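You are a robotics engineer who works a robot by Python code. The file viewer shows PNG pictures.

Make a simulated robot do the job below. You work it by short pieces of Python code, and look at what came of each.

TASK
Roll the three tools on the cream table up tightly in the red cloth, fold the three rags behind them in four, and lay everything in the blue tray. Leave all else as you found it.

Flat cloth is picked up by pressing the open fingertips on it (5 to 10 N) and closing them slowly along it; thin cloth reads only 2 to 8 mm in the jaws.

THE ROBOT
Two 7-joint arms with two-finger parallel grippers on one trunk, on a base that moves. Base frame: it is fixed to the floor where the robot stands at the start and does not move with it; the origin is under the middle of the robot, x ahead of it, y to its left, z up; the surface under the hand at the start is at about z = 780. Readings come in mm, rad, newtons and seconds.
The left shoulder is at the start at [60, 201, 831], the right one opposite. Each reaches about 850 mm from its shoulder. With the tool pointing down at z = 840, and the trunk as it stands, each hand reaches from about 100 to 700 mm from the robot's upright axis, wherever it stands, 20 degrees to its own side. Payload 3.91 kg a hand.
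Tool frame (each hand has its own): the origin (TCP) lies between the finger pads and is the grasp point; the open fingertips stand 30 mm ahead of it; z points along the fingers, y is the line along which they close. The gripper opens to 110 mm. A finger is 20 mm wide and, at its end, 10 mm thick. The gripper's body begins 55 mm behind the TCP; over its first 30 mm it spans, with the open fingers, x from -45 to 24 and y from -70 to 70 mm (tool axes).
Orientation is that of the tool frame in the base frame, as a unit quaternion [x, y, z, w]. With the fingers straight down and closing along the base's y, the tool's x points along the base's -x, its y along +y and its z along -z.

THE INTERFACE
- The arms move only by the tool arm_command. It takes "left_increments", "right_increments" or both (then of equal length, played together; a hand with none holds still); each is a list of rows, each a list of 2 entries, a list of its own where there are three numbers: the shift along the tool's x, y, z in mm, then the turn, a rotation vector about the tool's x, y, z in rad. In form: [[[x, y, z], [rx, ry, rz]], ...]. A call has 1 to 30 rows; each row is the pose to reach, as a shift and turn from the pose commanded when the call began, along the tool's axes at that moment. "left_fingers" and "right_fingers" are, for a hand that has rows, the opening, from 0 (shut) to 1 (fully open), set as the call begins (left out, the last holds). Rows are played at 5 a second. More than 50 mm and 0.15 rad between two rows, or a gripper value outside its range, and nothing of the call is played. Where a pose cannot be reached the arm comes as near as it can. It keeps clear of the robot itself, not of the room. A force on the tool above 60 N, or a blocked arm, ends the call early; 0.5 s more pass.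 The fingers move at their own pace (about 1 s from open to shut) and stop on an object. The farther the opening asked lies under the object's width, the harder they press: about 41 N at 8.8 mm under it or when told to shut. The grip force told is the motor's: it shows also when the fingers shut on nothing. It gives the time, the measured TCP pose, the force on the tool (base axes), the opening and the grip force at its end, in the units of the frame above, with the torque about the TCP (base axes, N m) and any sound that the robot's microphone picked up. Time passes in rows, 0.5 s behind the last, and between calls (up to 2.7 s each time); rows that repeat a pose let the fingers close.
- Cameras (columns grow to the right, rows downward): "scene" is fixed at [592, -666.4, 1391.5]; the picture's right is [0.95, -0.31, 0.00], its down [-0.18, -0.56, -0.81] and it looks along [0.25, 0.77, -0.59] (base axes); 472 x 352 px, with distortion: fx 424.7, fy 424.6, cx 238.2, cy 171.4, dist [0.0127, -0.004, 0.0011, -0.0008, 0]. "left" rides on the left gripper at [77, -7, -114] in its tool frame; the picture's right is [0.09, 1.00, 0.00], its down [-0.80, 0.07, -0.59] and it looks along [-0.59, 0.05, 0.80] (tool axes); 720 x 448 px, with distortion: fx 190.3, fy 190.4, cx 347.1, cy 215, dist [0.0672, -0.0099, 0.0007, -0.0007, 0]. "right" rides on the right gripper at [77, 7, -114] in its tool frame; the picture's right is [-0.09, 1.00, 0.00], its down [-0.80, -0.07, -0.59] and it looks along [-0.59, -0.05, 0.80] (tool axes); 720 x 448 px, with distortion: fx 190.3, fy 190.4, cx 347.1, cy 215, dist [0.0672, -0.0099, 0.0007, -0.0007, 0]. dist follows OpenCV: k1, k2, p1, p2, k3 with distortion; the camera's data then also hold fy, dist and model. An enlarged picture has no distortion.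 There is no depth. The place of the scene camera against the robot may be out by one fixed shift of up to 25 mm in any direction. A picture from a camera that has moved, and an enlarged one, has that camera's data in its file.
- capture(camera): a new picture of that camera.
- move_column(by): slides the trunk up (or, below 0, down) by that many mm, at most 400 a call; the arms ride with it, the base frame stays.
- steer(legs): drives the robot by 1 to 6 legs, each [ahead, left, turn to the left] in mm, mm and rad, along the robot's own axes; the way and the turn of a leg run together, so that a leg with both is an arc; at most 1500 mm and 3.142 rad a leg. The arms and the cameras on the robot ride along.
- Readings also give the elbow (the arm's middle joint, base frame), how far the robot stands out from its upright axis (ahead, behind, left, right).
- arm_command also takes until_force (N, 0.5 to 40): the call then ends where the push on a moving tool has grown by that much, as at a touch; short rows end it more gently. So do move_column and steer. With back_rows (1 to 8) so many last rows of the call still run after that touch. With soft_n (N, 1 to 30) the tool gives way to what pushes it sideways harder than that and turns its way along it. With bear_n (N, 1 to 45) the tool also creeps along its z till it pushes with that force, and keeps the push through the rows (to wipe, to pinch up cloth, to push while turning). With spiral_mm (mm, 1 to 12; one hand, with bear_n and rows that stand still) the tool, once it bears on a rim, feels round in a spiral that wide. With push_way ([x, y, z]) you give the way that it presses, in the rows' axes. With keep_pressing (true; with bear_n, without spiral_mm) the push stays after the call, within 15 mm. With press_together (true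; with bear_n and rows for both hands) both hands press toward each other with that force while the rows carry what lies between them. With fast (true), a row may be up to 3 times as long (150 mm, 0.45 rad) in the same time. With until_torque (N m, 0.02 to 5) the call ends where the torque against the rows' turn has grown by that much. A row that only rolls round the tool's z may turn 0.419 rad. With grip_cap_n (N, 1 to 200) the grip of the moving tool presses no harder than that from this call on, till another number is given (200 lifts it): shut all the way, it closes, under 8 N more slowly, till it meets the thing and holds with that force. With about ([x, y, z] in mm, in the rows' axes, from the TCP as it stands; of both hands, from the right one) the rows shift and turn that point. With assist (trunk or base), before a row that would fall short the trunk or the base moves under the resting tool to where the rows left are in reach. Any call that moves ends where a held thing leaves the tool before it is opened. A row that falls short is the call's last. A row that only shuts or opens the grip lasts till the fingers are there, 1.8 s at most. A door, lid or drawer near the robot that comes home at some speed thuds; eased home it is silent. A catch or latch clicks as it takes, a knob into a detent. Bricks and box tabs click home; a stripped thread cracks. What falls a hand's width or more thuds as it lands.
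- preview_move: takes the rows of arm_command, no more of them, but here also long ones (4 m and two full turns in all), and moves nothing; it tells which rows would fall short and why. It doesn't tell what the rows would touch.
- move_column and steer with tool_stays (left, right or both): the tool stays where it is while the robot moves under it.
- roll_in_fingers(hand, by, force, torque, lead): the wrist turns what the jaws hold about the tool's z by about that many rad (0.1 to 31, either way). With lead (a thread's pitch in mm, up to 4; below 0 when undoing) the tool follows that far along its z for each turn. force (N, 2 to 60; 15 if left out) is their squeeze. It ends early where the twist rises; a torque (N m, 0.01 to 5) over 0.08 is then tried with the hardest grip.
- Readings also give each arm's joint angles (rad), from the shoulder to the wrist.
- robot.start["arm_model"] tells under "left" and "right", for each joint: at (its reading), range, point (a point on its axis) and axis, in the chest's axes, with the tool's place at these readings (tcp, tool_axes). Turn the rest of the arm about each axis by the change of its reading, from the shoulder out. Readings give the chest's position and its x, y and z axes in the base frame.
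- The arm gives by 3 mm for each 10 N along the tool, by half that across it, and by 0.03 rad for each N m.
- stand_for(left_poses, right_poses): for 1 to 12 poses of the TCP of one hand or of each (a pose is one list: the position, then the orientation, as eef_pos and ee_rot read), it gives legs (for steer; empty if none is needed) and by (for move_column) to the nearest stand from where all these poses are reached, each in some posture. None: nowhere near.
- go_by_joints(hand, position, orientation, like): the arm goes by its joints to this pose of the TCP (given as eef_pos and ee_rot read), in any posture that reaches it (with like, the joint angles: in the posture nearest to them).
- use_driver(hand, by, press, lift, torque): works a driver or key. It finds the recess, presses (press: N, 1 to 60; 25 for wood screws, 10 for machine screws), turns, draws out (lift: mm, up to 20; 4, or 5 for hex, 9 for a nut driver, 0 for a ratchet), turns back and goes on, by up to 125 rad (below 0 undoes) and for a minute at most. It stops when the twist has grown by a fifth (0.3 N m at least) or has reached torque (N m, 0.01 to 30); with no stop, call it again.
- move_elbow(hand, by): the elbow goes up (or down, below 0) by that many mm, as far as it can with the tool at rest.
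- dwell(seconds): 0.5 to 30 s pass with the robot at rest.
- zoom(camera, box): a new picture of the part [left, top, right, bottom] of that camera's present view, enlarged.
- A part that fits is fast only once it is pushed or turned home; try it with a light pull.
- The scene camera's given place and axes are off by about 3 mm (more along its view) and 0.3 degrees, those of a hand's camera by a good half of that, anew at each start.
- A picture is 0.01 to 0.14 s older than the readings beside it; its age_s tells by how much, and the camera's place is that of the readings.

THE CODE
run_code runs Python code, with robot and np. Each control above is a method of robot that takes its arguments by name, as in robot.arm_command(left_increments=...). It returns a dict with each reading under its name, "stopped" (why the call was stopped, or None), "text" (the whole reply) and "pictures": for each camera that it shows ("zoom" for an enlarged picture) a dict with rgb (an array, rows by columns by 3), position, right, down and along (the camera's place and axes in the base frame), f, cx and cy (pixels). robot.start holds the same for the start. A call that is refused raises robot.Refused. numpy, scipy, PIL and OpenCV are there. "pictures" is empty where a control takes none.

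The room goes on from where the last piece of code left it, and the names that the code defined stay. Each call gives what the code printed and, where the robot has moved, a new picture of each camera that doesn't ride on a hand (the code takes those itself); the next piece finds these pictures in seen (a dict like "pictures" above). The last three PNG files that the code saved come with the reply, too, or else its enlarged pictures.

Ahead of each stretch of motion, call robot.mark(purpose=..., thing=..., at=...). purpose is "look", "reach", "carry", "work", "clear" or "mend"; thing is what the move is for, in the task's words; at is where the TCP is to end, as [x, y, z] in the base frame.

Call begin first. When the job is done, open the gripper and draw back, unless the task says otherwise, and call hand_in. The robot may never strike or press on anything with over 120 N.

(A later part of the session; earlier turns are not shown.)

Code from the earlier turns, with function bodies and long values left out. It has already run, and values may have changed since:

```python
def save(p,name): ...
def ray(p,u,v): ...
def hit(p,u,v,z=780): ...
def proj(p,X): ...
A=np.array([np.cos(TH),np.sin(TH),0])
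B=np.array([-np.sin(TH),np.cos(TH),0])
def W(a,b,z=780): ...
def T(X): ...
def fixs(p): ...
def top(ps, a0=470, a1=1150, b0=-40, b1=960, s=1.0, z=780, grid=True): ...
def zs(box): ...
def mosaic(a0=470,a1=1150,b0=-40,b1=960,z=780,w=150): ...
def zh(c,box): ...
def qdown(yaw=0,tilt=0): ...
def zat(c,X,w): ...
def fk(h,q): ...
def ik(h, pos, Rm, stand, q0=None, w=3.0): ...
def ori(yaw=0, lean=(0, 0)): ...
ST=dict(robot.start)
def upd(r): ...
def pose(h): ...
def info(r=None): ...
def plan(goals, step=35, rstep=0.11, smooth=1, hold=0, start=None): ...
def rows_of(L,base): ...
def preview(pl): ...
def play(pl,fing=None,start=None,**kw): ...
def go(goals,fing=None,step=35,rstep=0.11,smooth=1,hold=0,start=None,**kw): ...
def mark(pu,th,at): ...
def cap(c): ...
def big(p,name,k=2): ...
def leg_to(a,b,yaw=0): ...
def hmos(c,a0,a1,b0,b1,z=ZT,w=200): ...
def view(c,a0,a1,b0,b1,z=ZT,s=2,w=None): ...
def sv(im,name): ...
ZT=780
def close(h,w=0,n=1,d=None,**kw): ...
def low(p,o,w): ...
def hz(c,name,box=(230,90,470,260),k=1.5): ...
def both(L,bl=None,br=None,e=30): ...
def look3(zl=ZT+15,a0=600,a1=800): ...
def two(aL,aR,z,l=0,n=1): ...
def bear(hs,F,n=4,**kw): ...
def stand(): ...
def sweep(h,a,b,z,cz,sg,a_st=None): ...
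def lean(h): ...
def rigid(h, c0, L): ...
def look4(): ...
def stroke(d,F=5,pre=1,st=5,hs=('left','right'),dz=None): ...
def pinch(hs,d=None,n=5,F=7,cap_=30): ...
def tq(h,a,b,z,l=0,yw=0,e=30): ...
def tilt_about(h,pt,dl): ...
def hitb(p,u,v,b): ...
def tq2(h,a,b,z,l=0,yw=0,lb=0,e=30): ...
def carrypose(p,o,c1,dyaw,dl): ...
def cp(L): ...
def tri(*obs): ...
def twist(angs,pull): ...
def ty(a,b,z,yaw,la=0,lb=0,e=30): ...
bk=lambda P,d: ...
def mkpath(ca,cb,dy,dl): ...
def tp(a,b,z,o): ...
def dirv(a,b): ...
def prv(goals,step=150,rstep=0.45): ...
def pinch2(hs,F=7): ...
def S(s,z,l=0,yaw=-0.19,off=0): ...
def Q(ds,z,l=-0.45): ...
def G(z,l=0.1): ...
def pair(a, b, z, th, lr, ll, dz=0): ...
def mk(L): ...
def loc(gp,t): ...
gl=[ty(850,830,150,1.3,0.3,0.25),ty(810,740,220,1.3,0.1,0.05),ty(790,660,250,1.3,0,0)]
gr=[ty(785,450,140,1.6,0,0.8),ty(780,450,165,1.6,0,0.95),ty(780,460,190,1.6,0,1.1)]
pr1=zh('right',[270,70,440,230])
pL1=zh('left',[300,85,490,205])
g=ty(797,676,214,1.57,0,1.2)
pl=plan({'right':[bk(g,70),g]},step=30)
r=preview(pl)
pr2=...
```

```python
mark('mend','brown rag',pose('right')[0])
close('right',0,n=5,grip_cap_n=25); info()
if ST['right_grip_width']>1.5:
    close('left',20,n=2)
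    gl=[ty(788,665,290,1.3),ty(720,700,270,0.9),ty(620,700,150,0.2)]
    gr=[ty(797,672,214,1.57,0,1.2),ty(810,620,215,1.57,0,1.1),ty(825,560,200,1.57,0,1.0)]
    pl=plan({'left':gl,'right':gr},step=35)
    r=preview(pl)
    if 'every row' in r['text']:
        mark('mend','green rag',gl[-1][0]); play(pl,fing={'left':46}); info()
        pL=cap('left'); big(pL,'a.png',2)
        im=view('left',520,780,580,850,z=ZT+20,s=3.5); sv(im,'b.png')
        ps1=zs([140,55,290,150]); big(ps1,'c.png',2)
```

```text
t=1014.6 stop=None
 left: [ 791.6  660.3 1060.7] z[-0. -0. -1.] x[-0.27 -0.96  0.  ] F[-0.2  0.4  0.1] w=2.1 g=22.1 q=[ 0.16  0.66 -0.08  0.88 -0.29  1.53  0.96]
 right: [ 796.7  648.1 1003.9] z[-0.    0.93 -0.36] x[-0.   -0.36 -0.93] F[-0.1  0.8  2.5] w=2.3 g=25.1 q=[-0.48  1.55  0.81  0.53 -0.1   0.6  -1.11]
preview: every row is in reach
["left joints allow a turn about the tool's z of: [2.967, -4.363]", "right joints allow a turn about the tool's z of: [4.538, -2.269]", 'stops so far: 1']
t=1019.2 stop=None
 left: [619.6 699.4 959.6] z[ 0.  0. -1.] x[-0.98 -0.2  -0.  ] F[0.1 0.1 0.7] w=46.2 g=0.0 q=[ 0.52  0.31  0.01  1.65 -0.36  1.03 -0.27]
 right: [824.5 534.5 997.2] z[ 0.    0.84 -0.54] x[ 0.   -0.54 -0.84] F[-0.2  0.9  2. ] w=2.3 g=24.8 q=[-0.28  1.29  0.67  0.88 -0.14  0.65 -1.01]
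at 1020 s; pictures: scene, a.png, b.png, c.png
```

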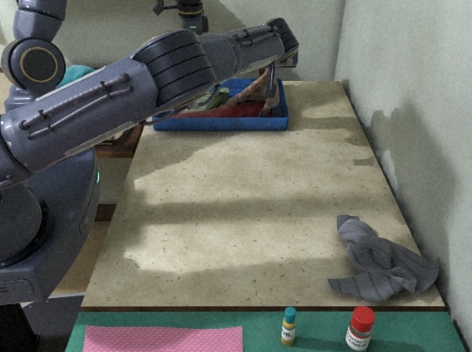

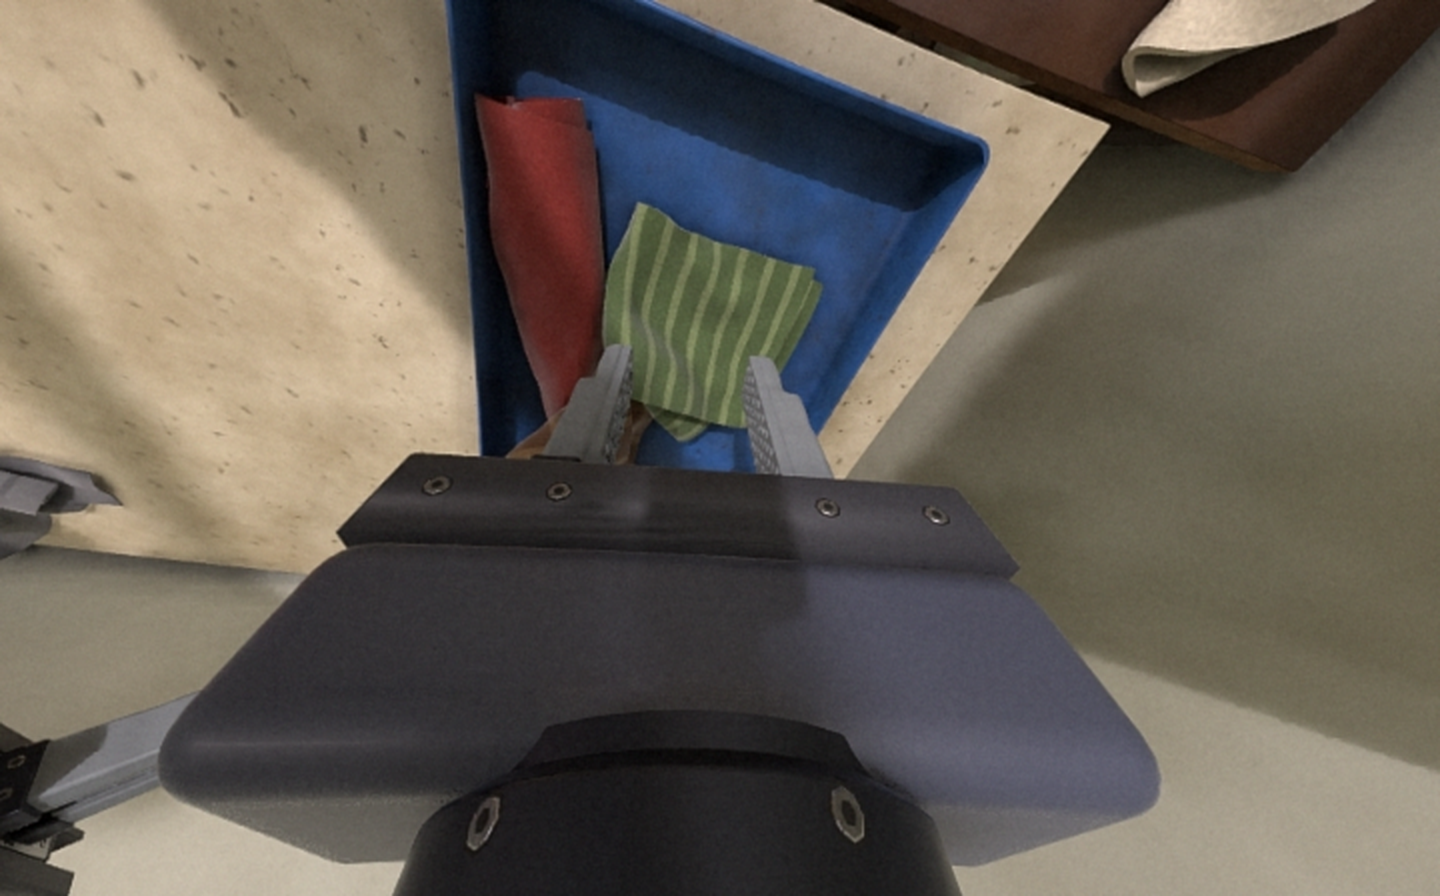

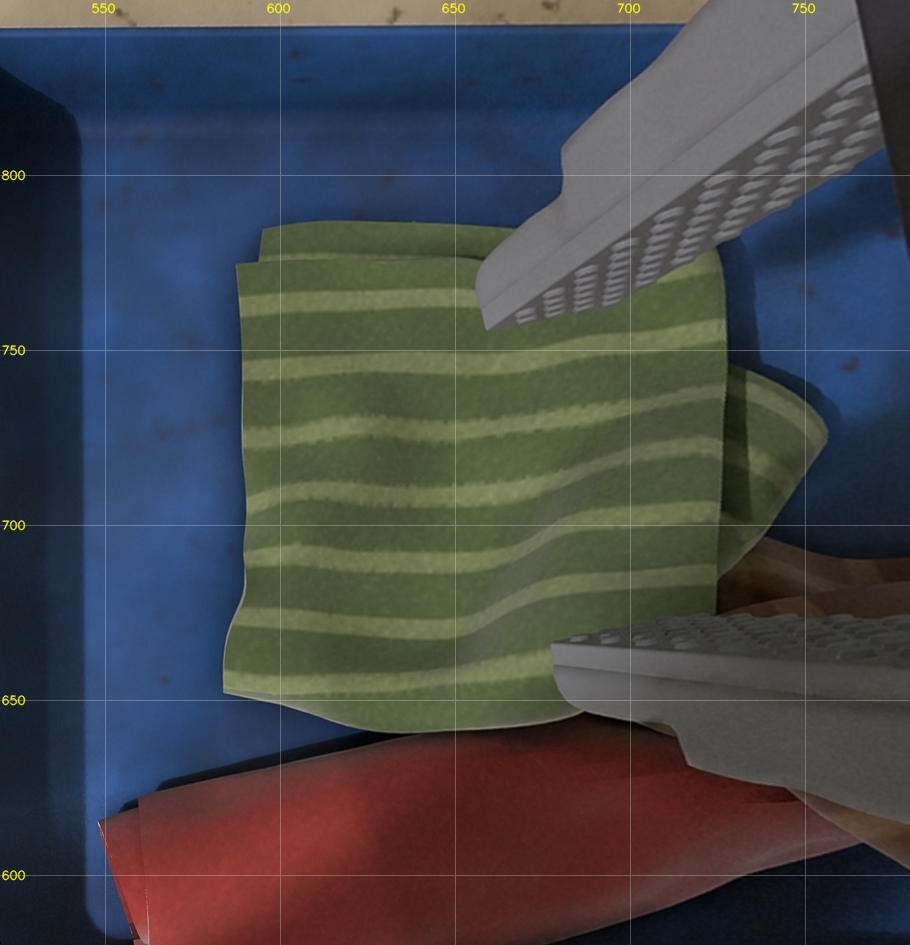

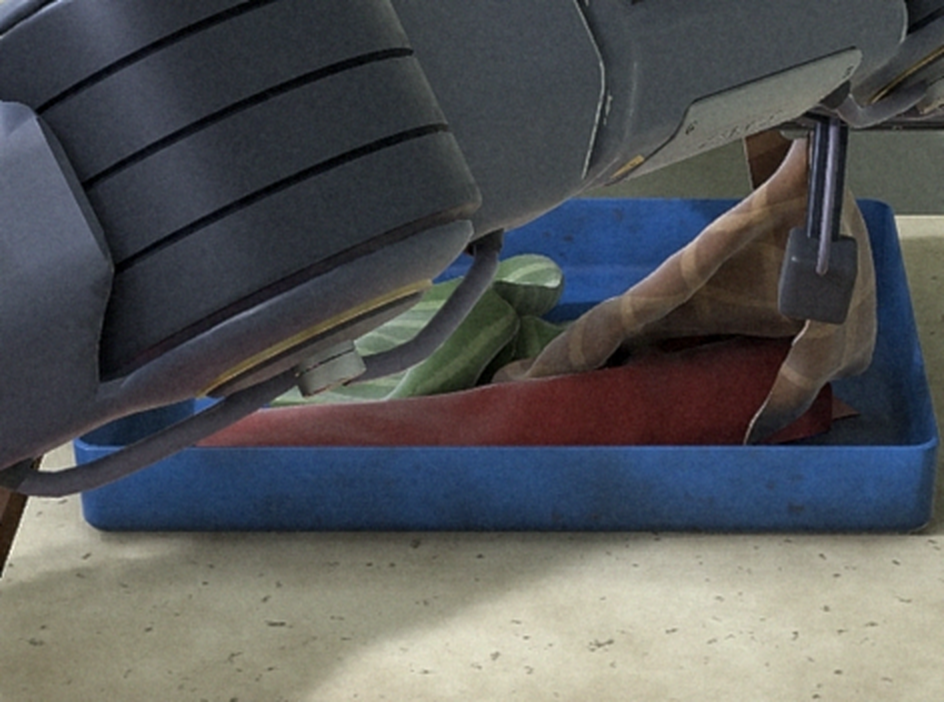

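```python
gl=[ty(628,690,60,0.05),ty(630,688,16,0.0)]
gr=[ty(815,590,195,1.57,0,1.0),ty(810,610,190,1.57,0,1.0)]
mark('mend','green rag',ty(625,714,12,0.0)[0])
go({'left':gl,'right':gr},step=25)
bear(['left'],4,n=3); info()
p,o=pose('left')
go({'left':[(p+26*B-4*A,o,4)]},bear_n=4); info()
p,o=pose('left'); t=T(p)
go({'left':[(p+np.array([0,0,25.]),o,2),ty(630,690,55,0.0)]},step=20); info()
im=view('left',540,760,600,830,z=ZT+12,s=4); sv(im,'b.png')
pL=cap('left'); big(pL,'a.png',2)
```

```text
["left joints allow a turn about the tool's z of: [2.967, -4.538]", "right joints allow a turn about the tool's z of: [4.363, -2.269]", 'stops so far: 1']
t=1023.4 stop=None
 left: [630.4 688.1 822. ] z[-0.    0.01 -1.  ] x[-1. -0.  0.] F[-0.1  0.2  0.2] w=46.2 g=0.2 q=[ 0.56  0.59 -0.02  1.72 -0.46  0.68 -0.35]
 right: [810.1 584.9 985.9] z[ 0.    0.84 -0.54] x[ 0.   -0.54 -0.84] F[-0.4  0.6  2.2] w=2.3 g=25.0 q=[-0.4   1.39  0.64  0.73 -0.15  0.66 -0.97]
["left joints allow a turn about the tool's z of: [2.967, -4.538]", 'stops so far: 1']
t=1025.2 stop=None
 left: [626.4 714.  818.7] z[-0.  0. -1.] x[-1. -0.  0.] F[ 0.3 -0.   3. ] w=46.2 g=0.0 q=[ 0.62  0.61 -0.01  1.66 -0.44  0.71 -0.43]
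 right: [810.  584.7 985.9] z[ 0.    0.84 -0.54] x[ 0.   -0.54 -0.84] F[-0.3  0.7  2.3] w=2.3 g=25.3 q=[-0.4   1.39  0.64  0.73 -0.15  0.66 -0.97]
["left joints allow a turn about the tool's z of: [2.967, -4.538]", 'stops so far: 1']
t=1026.8 stop=None
 left: [629.4 690.7 864. ] z[-0. -0. -1.] x[-1. -0.  0.] F[-0.2  0.7  0.3] w=46.2 g=0.0 q=[ 0.56  0.5   0.    1.71 -0.42  0.79 -0.39]
 right: [810.1 584.9 985.9] z[ 0.    0.84 -0.54] x[ 0.   -0.54 -0.84] F[-0.2  0.8  2.1] w=2.3 g=25.3 q=[-0.4   1.39  0.64  0.73 -0.15  0.66 -0.97]
at 1027 s; pictures: scene, b.png, a.png
```

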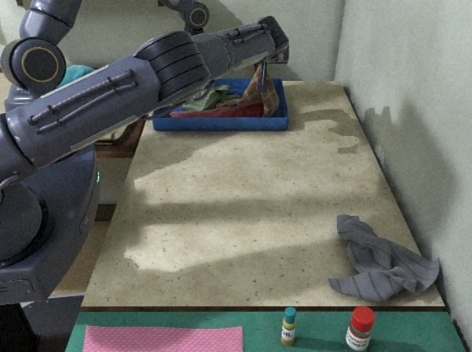

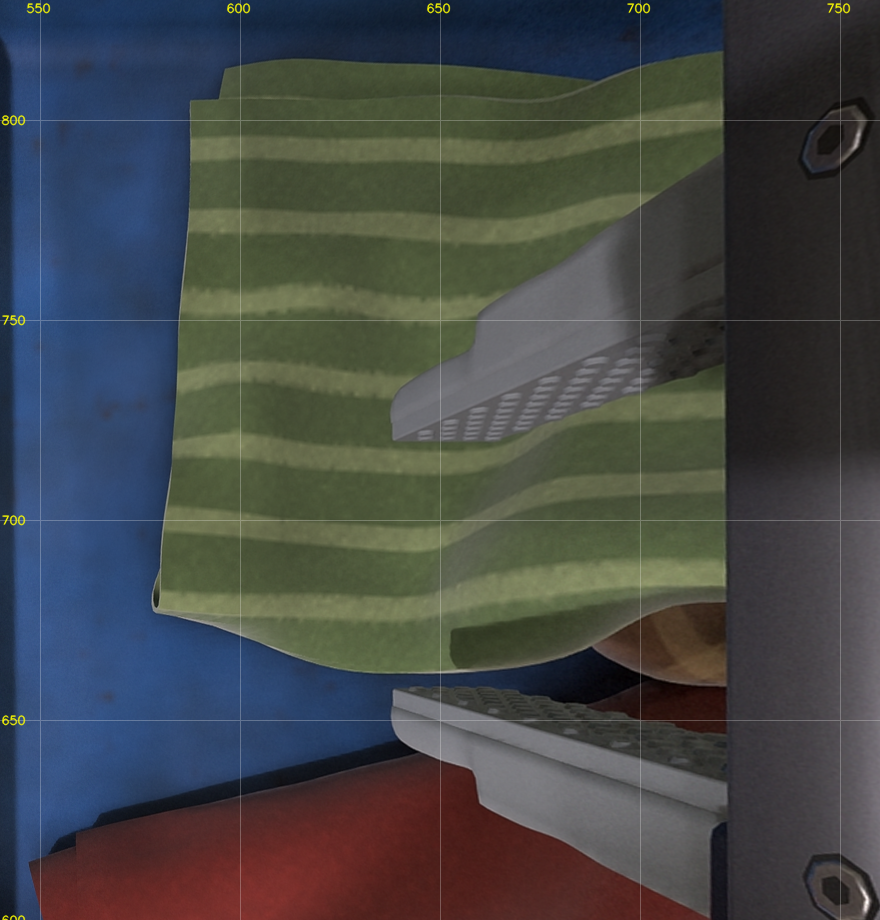

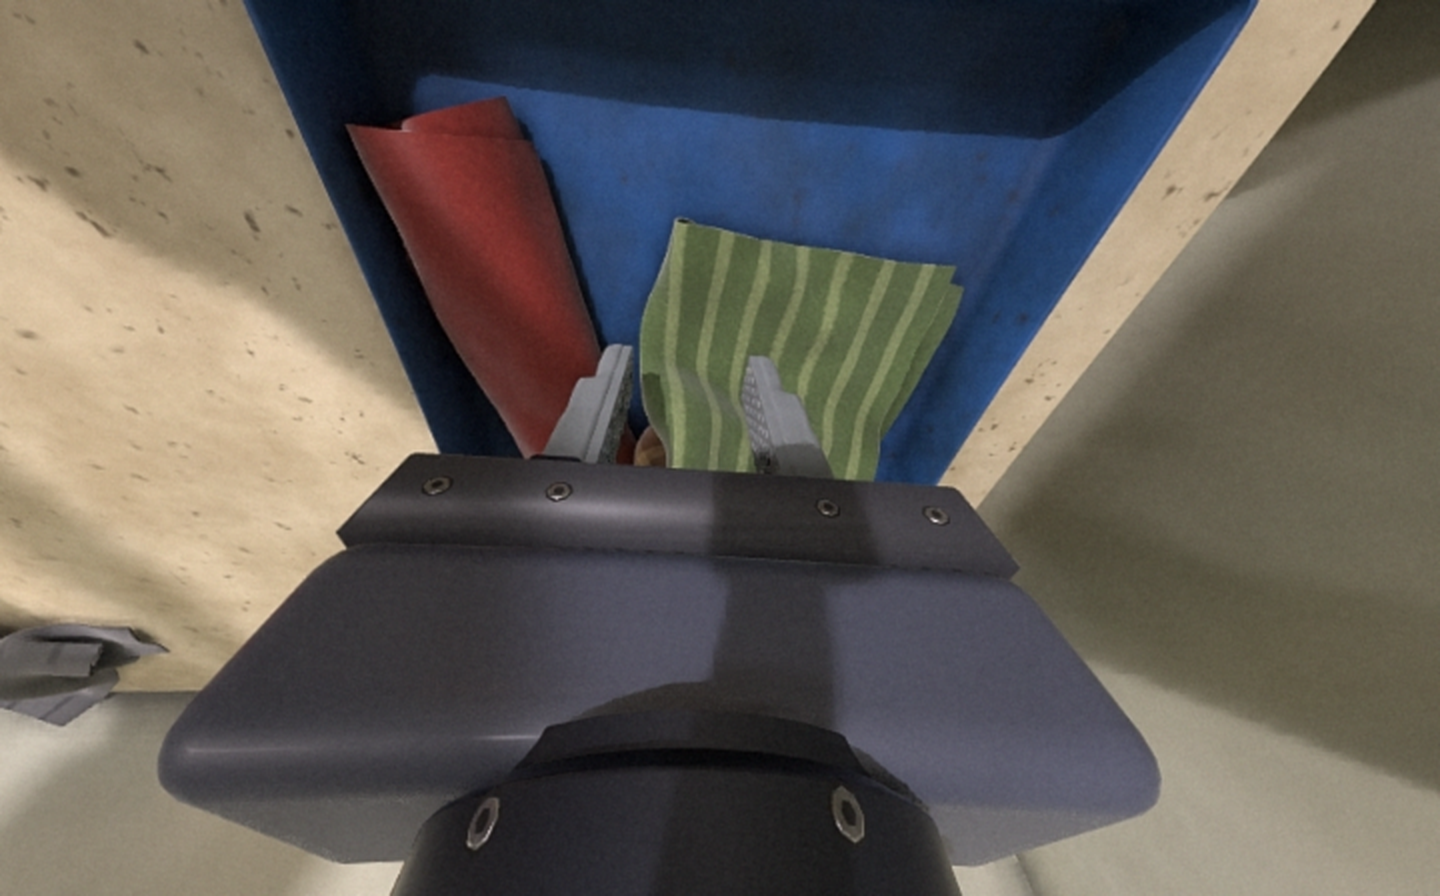

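```python
print(ST['t'])
g=ty(640,680,13,0.0)
mark('mend','green rag',g[0])
go({'left':[bk(g,22),g+(2,)]},step=15)
pinch2(['left']); info()
pL1=zh('left',[260,110,440,225]); big(pL1,'a.png',2)
```

```text
1026.8
["left joints allow a turn about the tool's z of: [3.142, -4.538]", 'stops so far: 1']
t=1037.5 stop=None
 left: [641.  679.9 817.4] z[ 0.01  0.01 -1.  ] x[-1.    0.   -0.01] F[-0.8 -0.4  7.3] w=10.3 g=21.8 q=[ 0.53  0.61 -0.03  1.72 -0.46  0.67 -0.33]
 right: [809.9 584.7 986. ] z[ 0.    0.84 -0.54] x[ 0.   -0.54 -0.84] F[-0.3  0.5  2. ] w=2.3 g=24.7 q=[-0.4   1.39  0.64  0.73 -0.15  0.66 -0.97]
at 1038 s; pictures: scene, a.png
```

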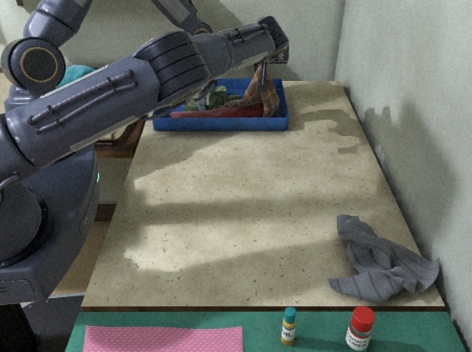

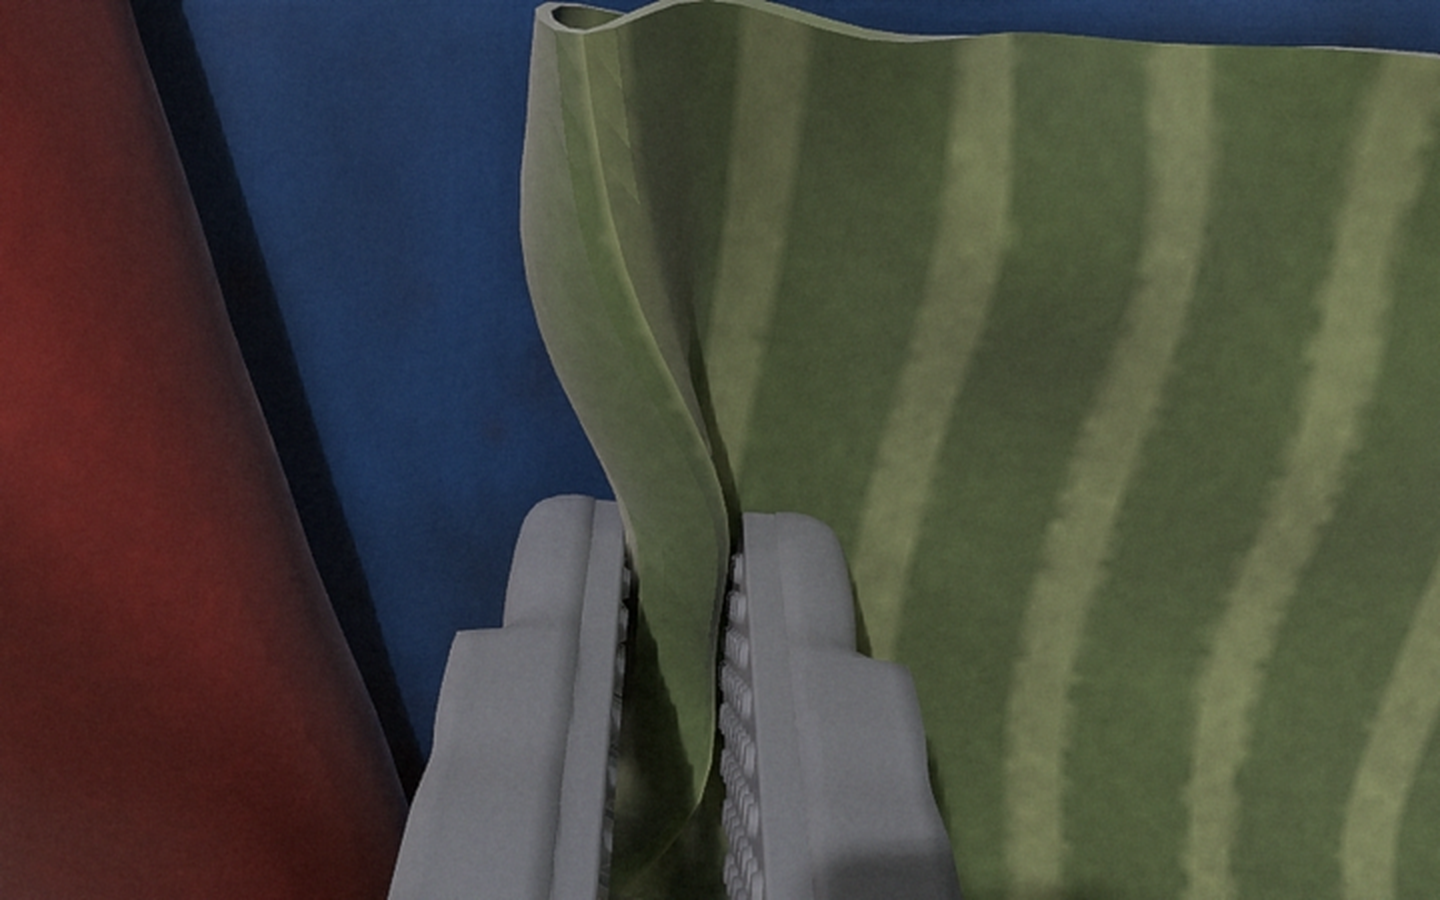

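```python
gl=[ty(640,690,50,0.0,0,0.15),ty(635,690,120,0.0,0,0.45),ty(615,640,175,0.0,0,0.7),ty(585,550,170,0.0,0,0.8)]
gr=[ty(808,605,205,1.57,0,1.0),ty(808,590,255,1.57,0,0.95),ty(800,520,300,1.57,0,0.85),ty(790,410,290,1.57,0,0.7)]
pl=plan({'left':gl,'right':gr},step=30)
r=preview(pl)
if 'every row' in r['text']:
    mark('mend','green and brown rags',gl[-1][0]); play(pl); info()
    pL=cap('left'); big(pL,'a.png',2)
    pR=cap('right'); big(pR,'b.png',2)
```

```text
preview: every row is in reach
["left joints allow a turn about the tool's z of: [4.014, -2.094]", "right joints allow a turn about the tool's z of: [4.363, -2.618]", 'stops so far: 1']
t=1041.3 stop=None
 left: [585.  528.8 969.7] z[ 0.    0.71 -0.7 ] x[-1.  0.  0.] F[0.4 0.3 0. ] w=6.5 g=21.4 q=[-0.46  0.36 -0.2   2.24 -1.14  1.24  0.94]
 right: [ 789.8  391.2 1092.5] z[-0.01  0.65 -0.76] x[-0.01 -0.76 -0.65] F[-0.1  0.4  1.5] w=2.3 g=25.3 q=[-0.22  0.83  0.55  1.18 -0.16  0.96 -0.82]
at 1043 s; pictures: scene, a.png, b.png
```

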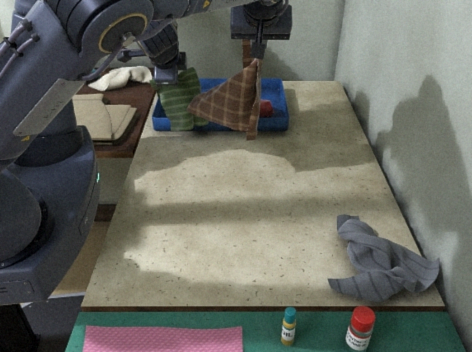

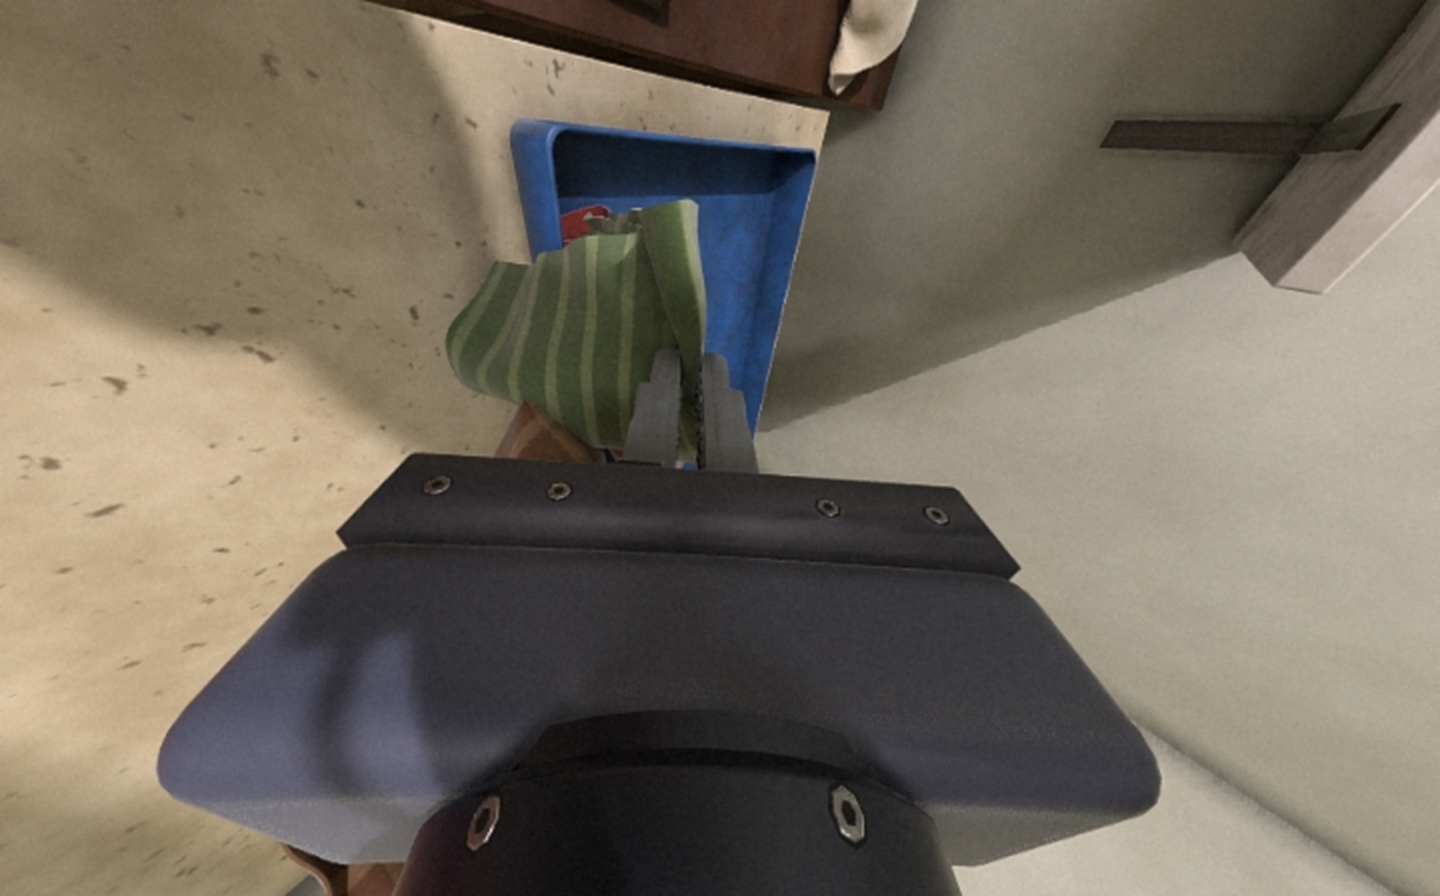

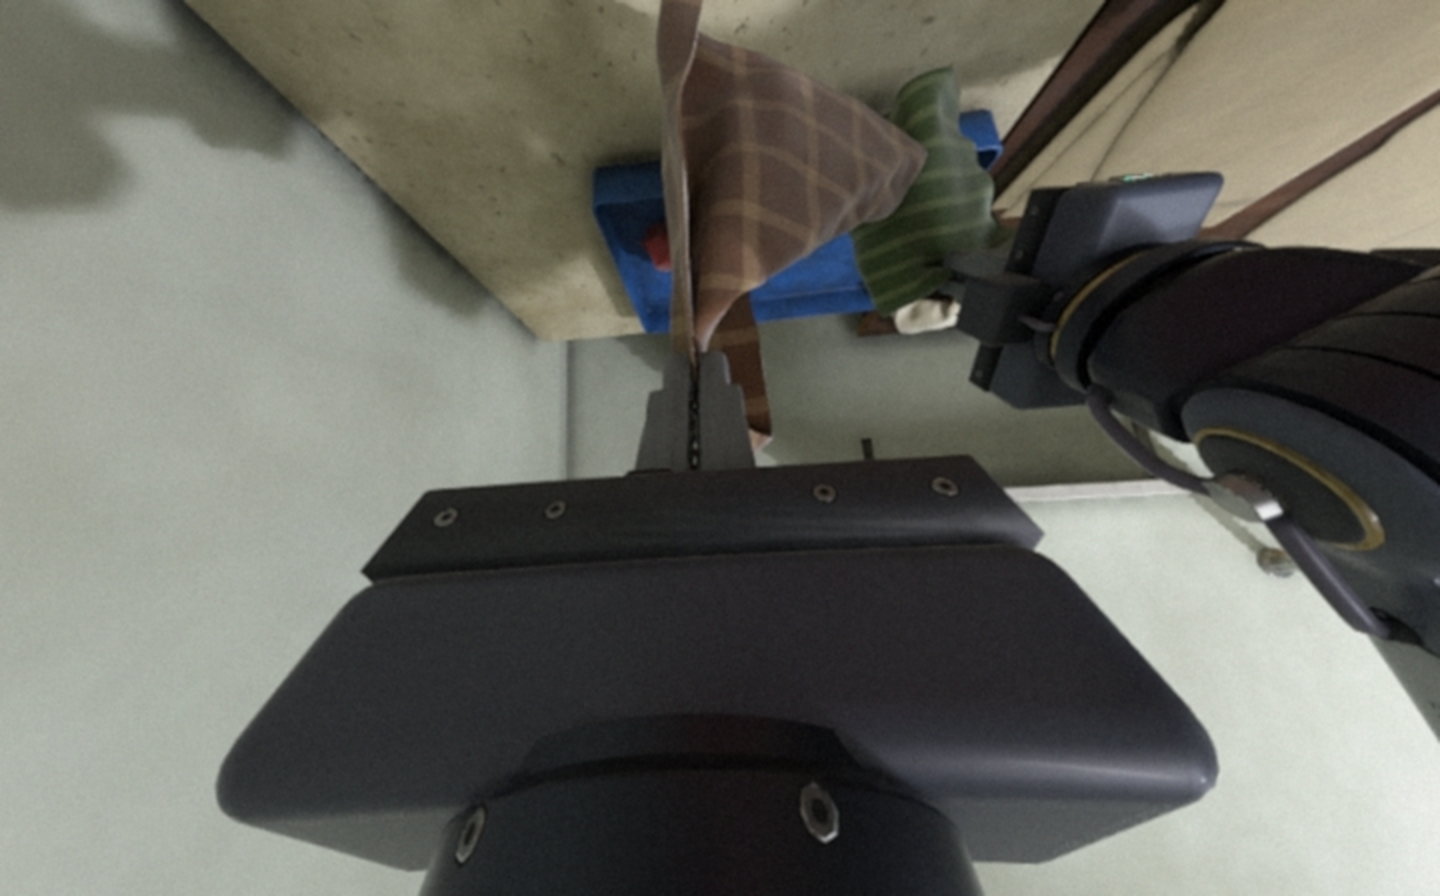

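```python
ps1=zs([130,40,290,160]); big(ps1,'a.png',2.5)
pL1=zh('left',[205,85,385,235]); big(pL1,'b.png',2)
pr1=zh('right',[410,15,530,170]); big(pr1,'c.png',2)
```

```text
at 1043 s; pictures: a.png, b.png, c.png
```

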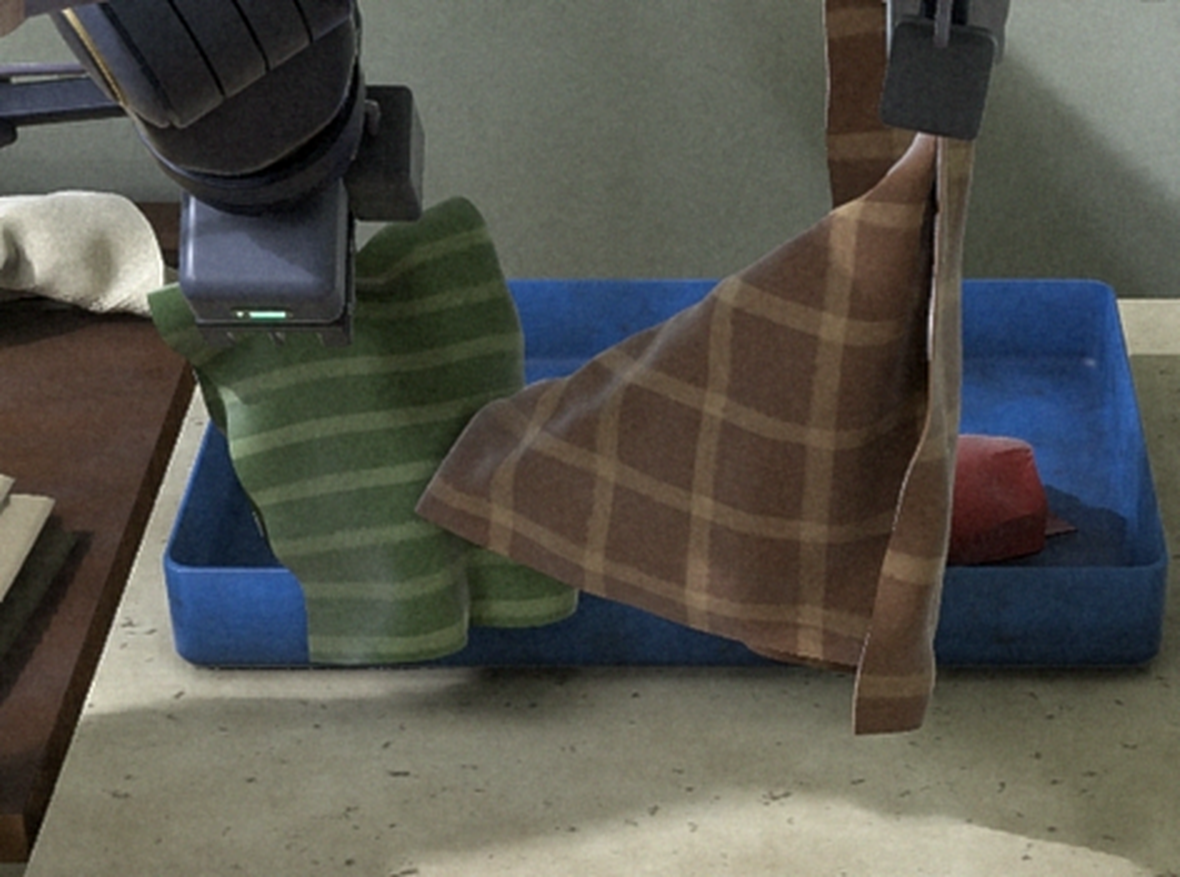

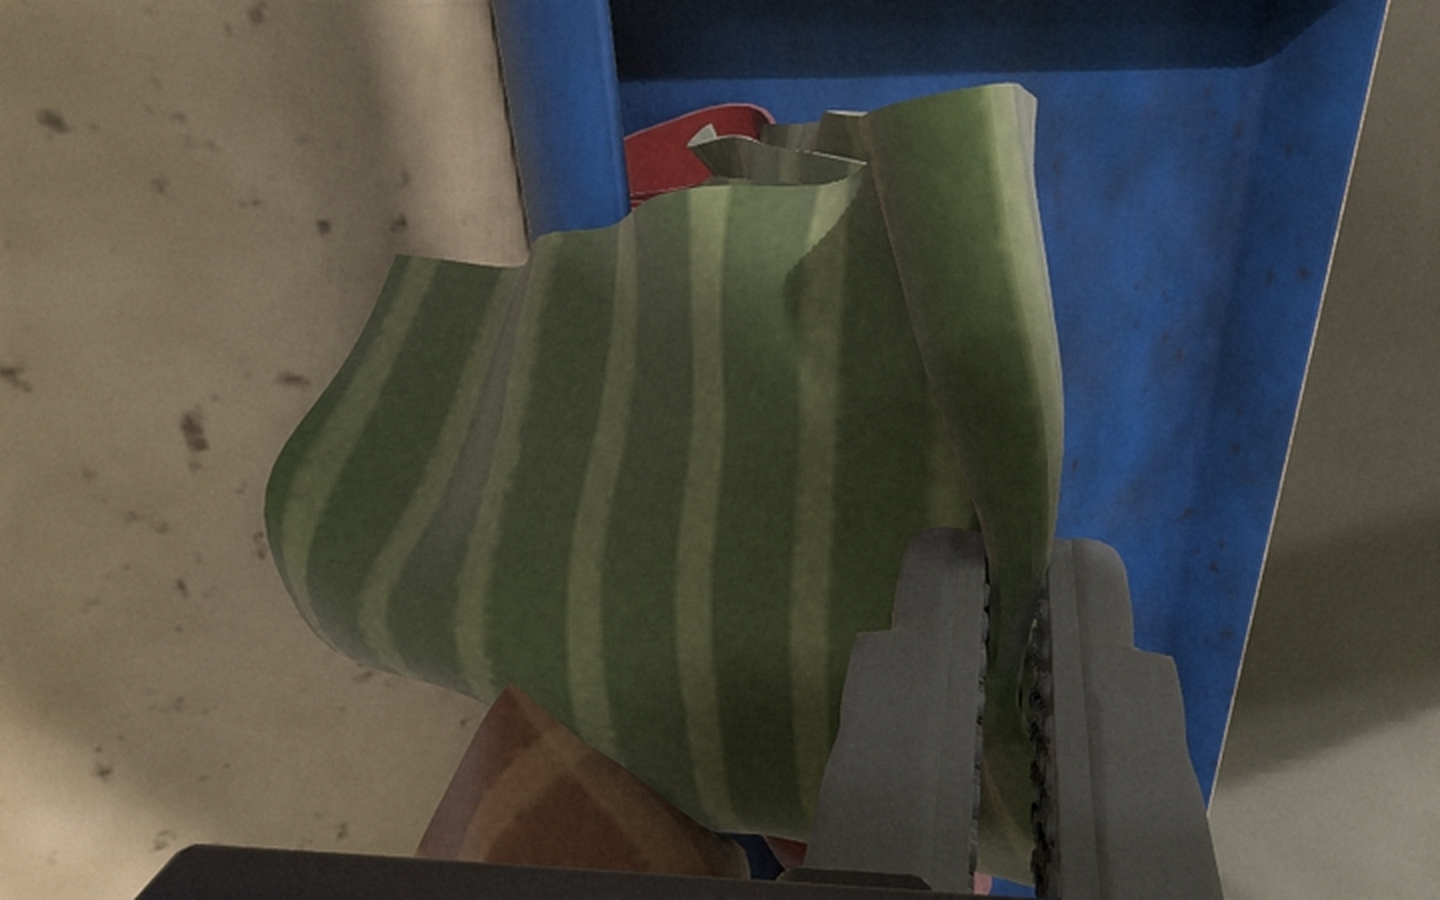

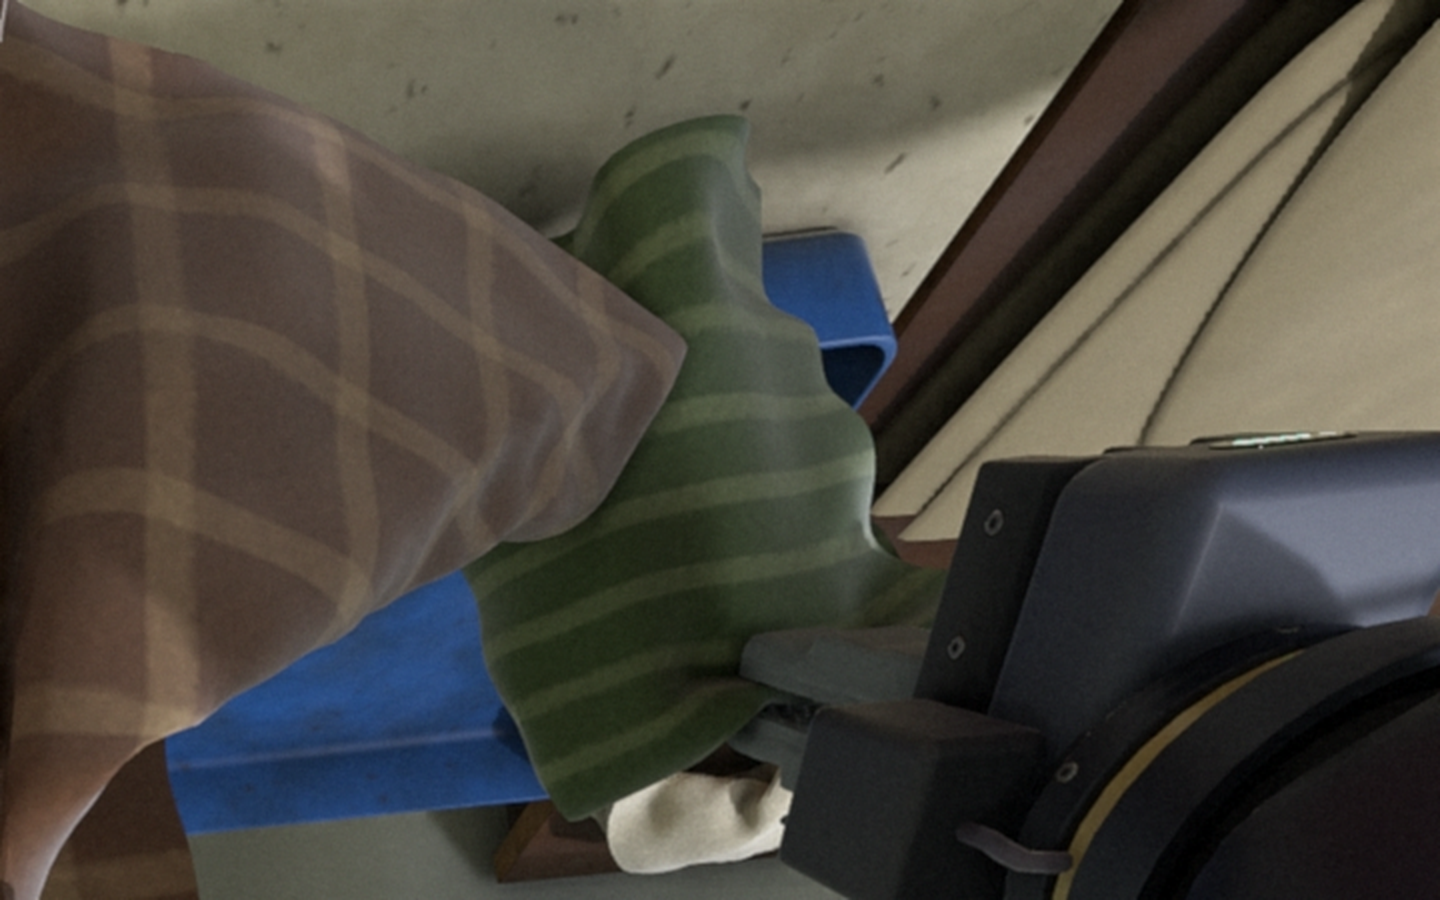

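```python
print(tri((ps1,416/2.5,511/2.5),(pr1,686/2,346/2)),tri((pL1,510/2,688/2),(pr1,686/2,346/2)))
print('upper',tri((ps1,520/2.5,385/2.5),(pr1,497/2,543/2)))
print('green hem corner',tri((ps1,310/2.5,661/2.5),(pr1,747/2,117/2)), 'K',tri((ps1,462/2.5,197/2.5),(pr1,568/2,818/2)))
ps2=zs([172,80,222,122]); big(ps2,'a.png',2.5)
pL2=zh('left',[245,180,315,230]); big(pL2,'b.png',2)
pr2=zh('right',[415,60,480,125]); big(pr2,'c.png',2)
```

```text
(array([618.7, 499.4, 105.6]), array([0.2, 0.2])) (array([614.7, 504.9, 100.1]), array([0.2, 0.2]))
upper (array([657. , 525.5, 137.2]), array([3.8, 3.8]))
green hem corner (array([580.2, 507.6,  35.1]), array([7.2, 7.2])) K (array([634.2, 568. , 190.9]), array([0.2, 0.2]))
at 1043 s; pictures: a.png, b.png, c.png
```

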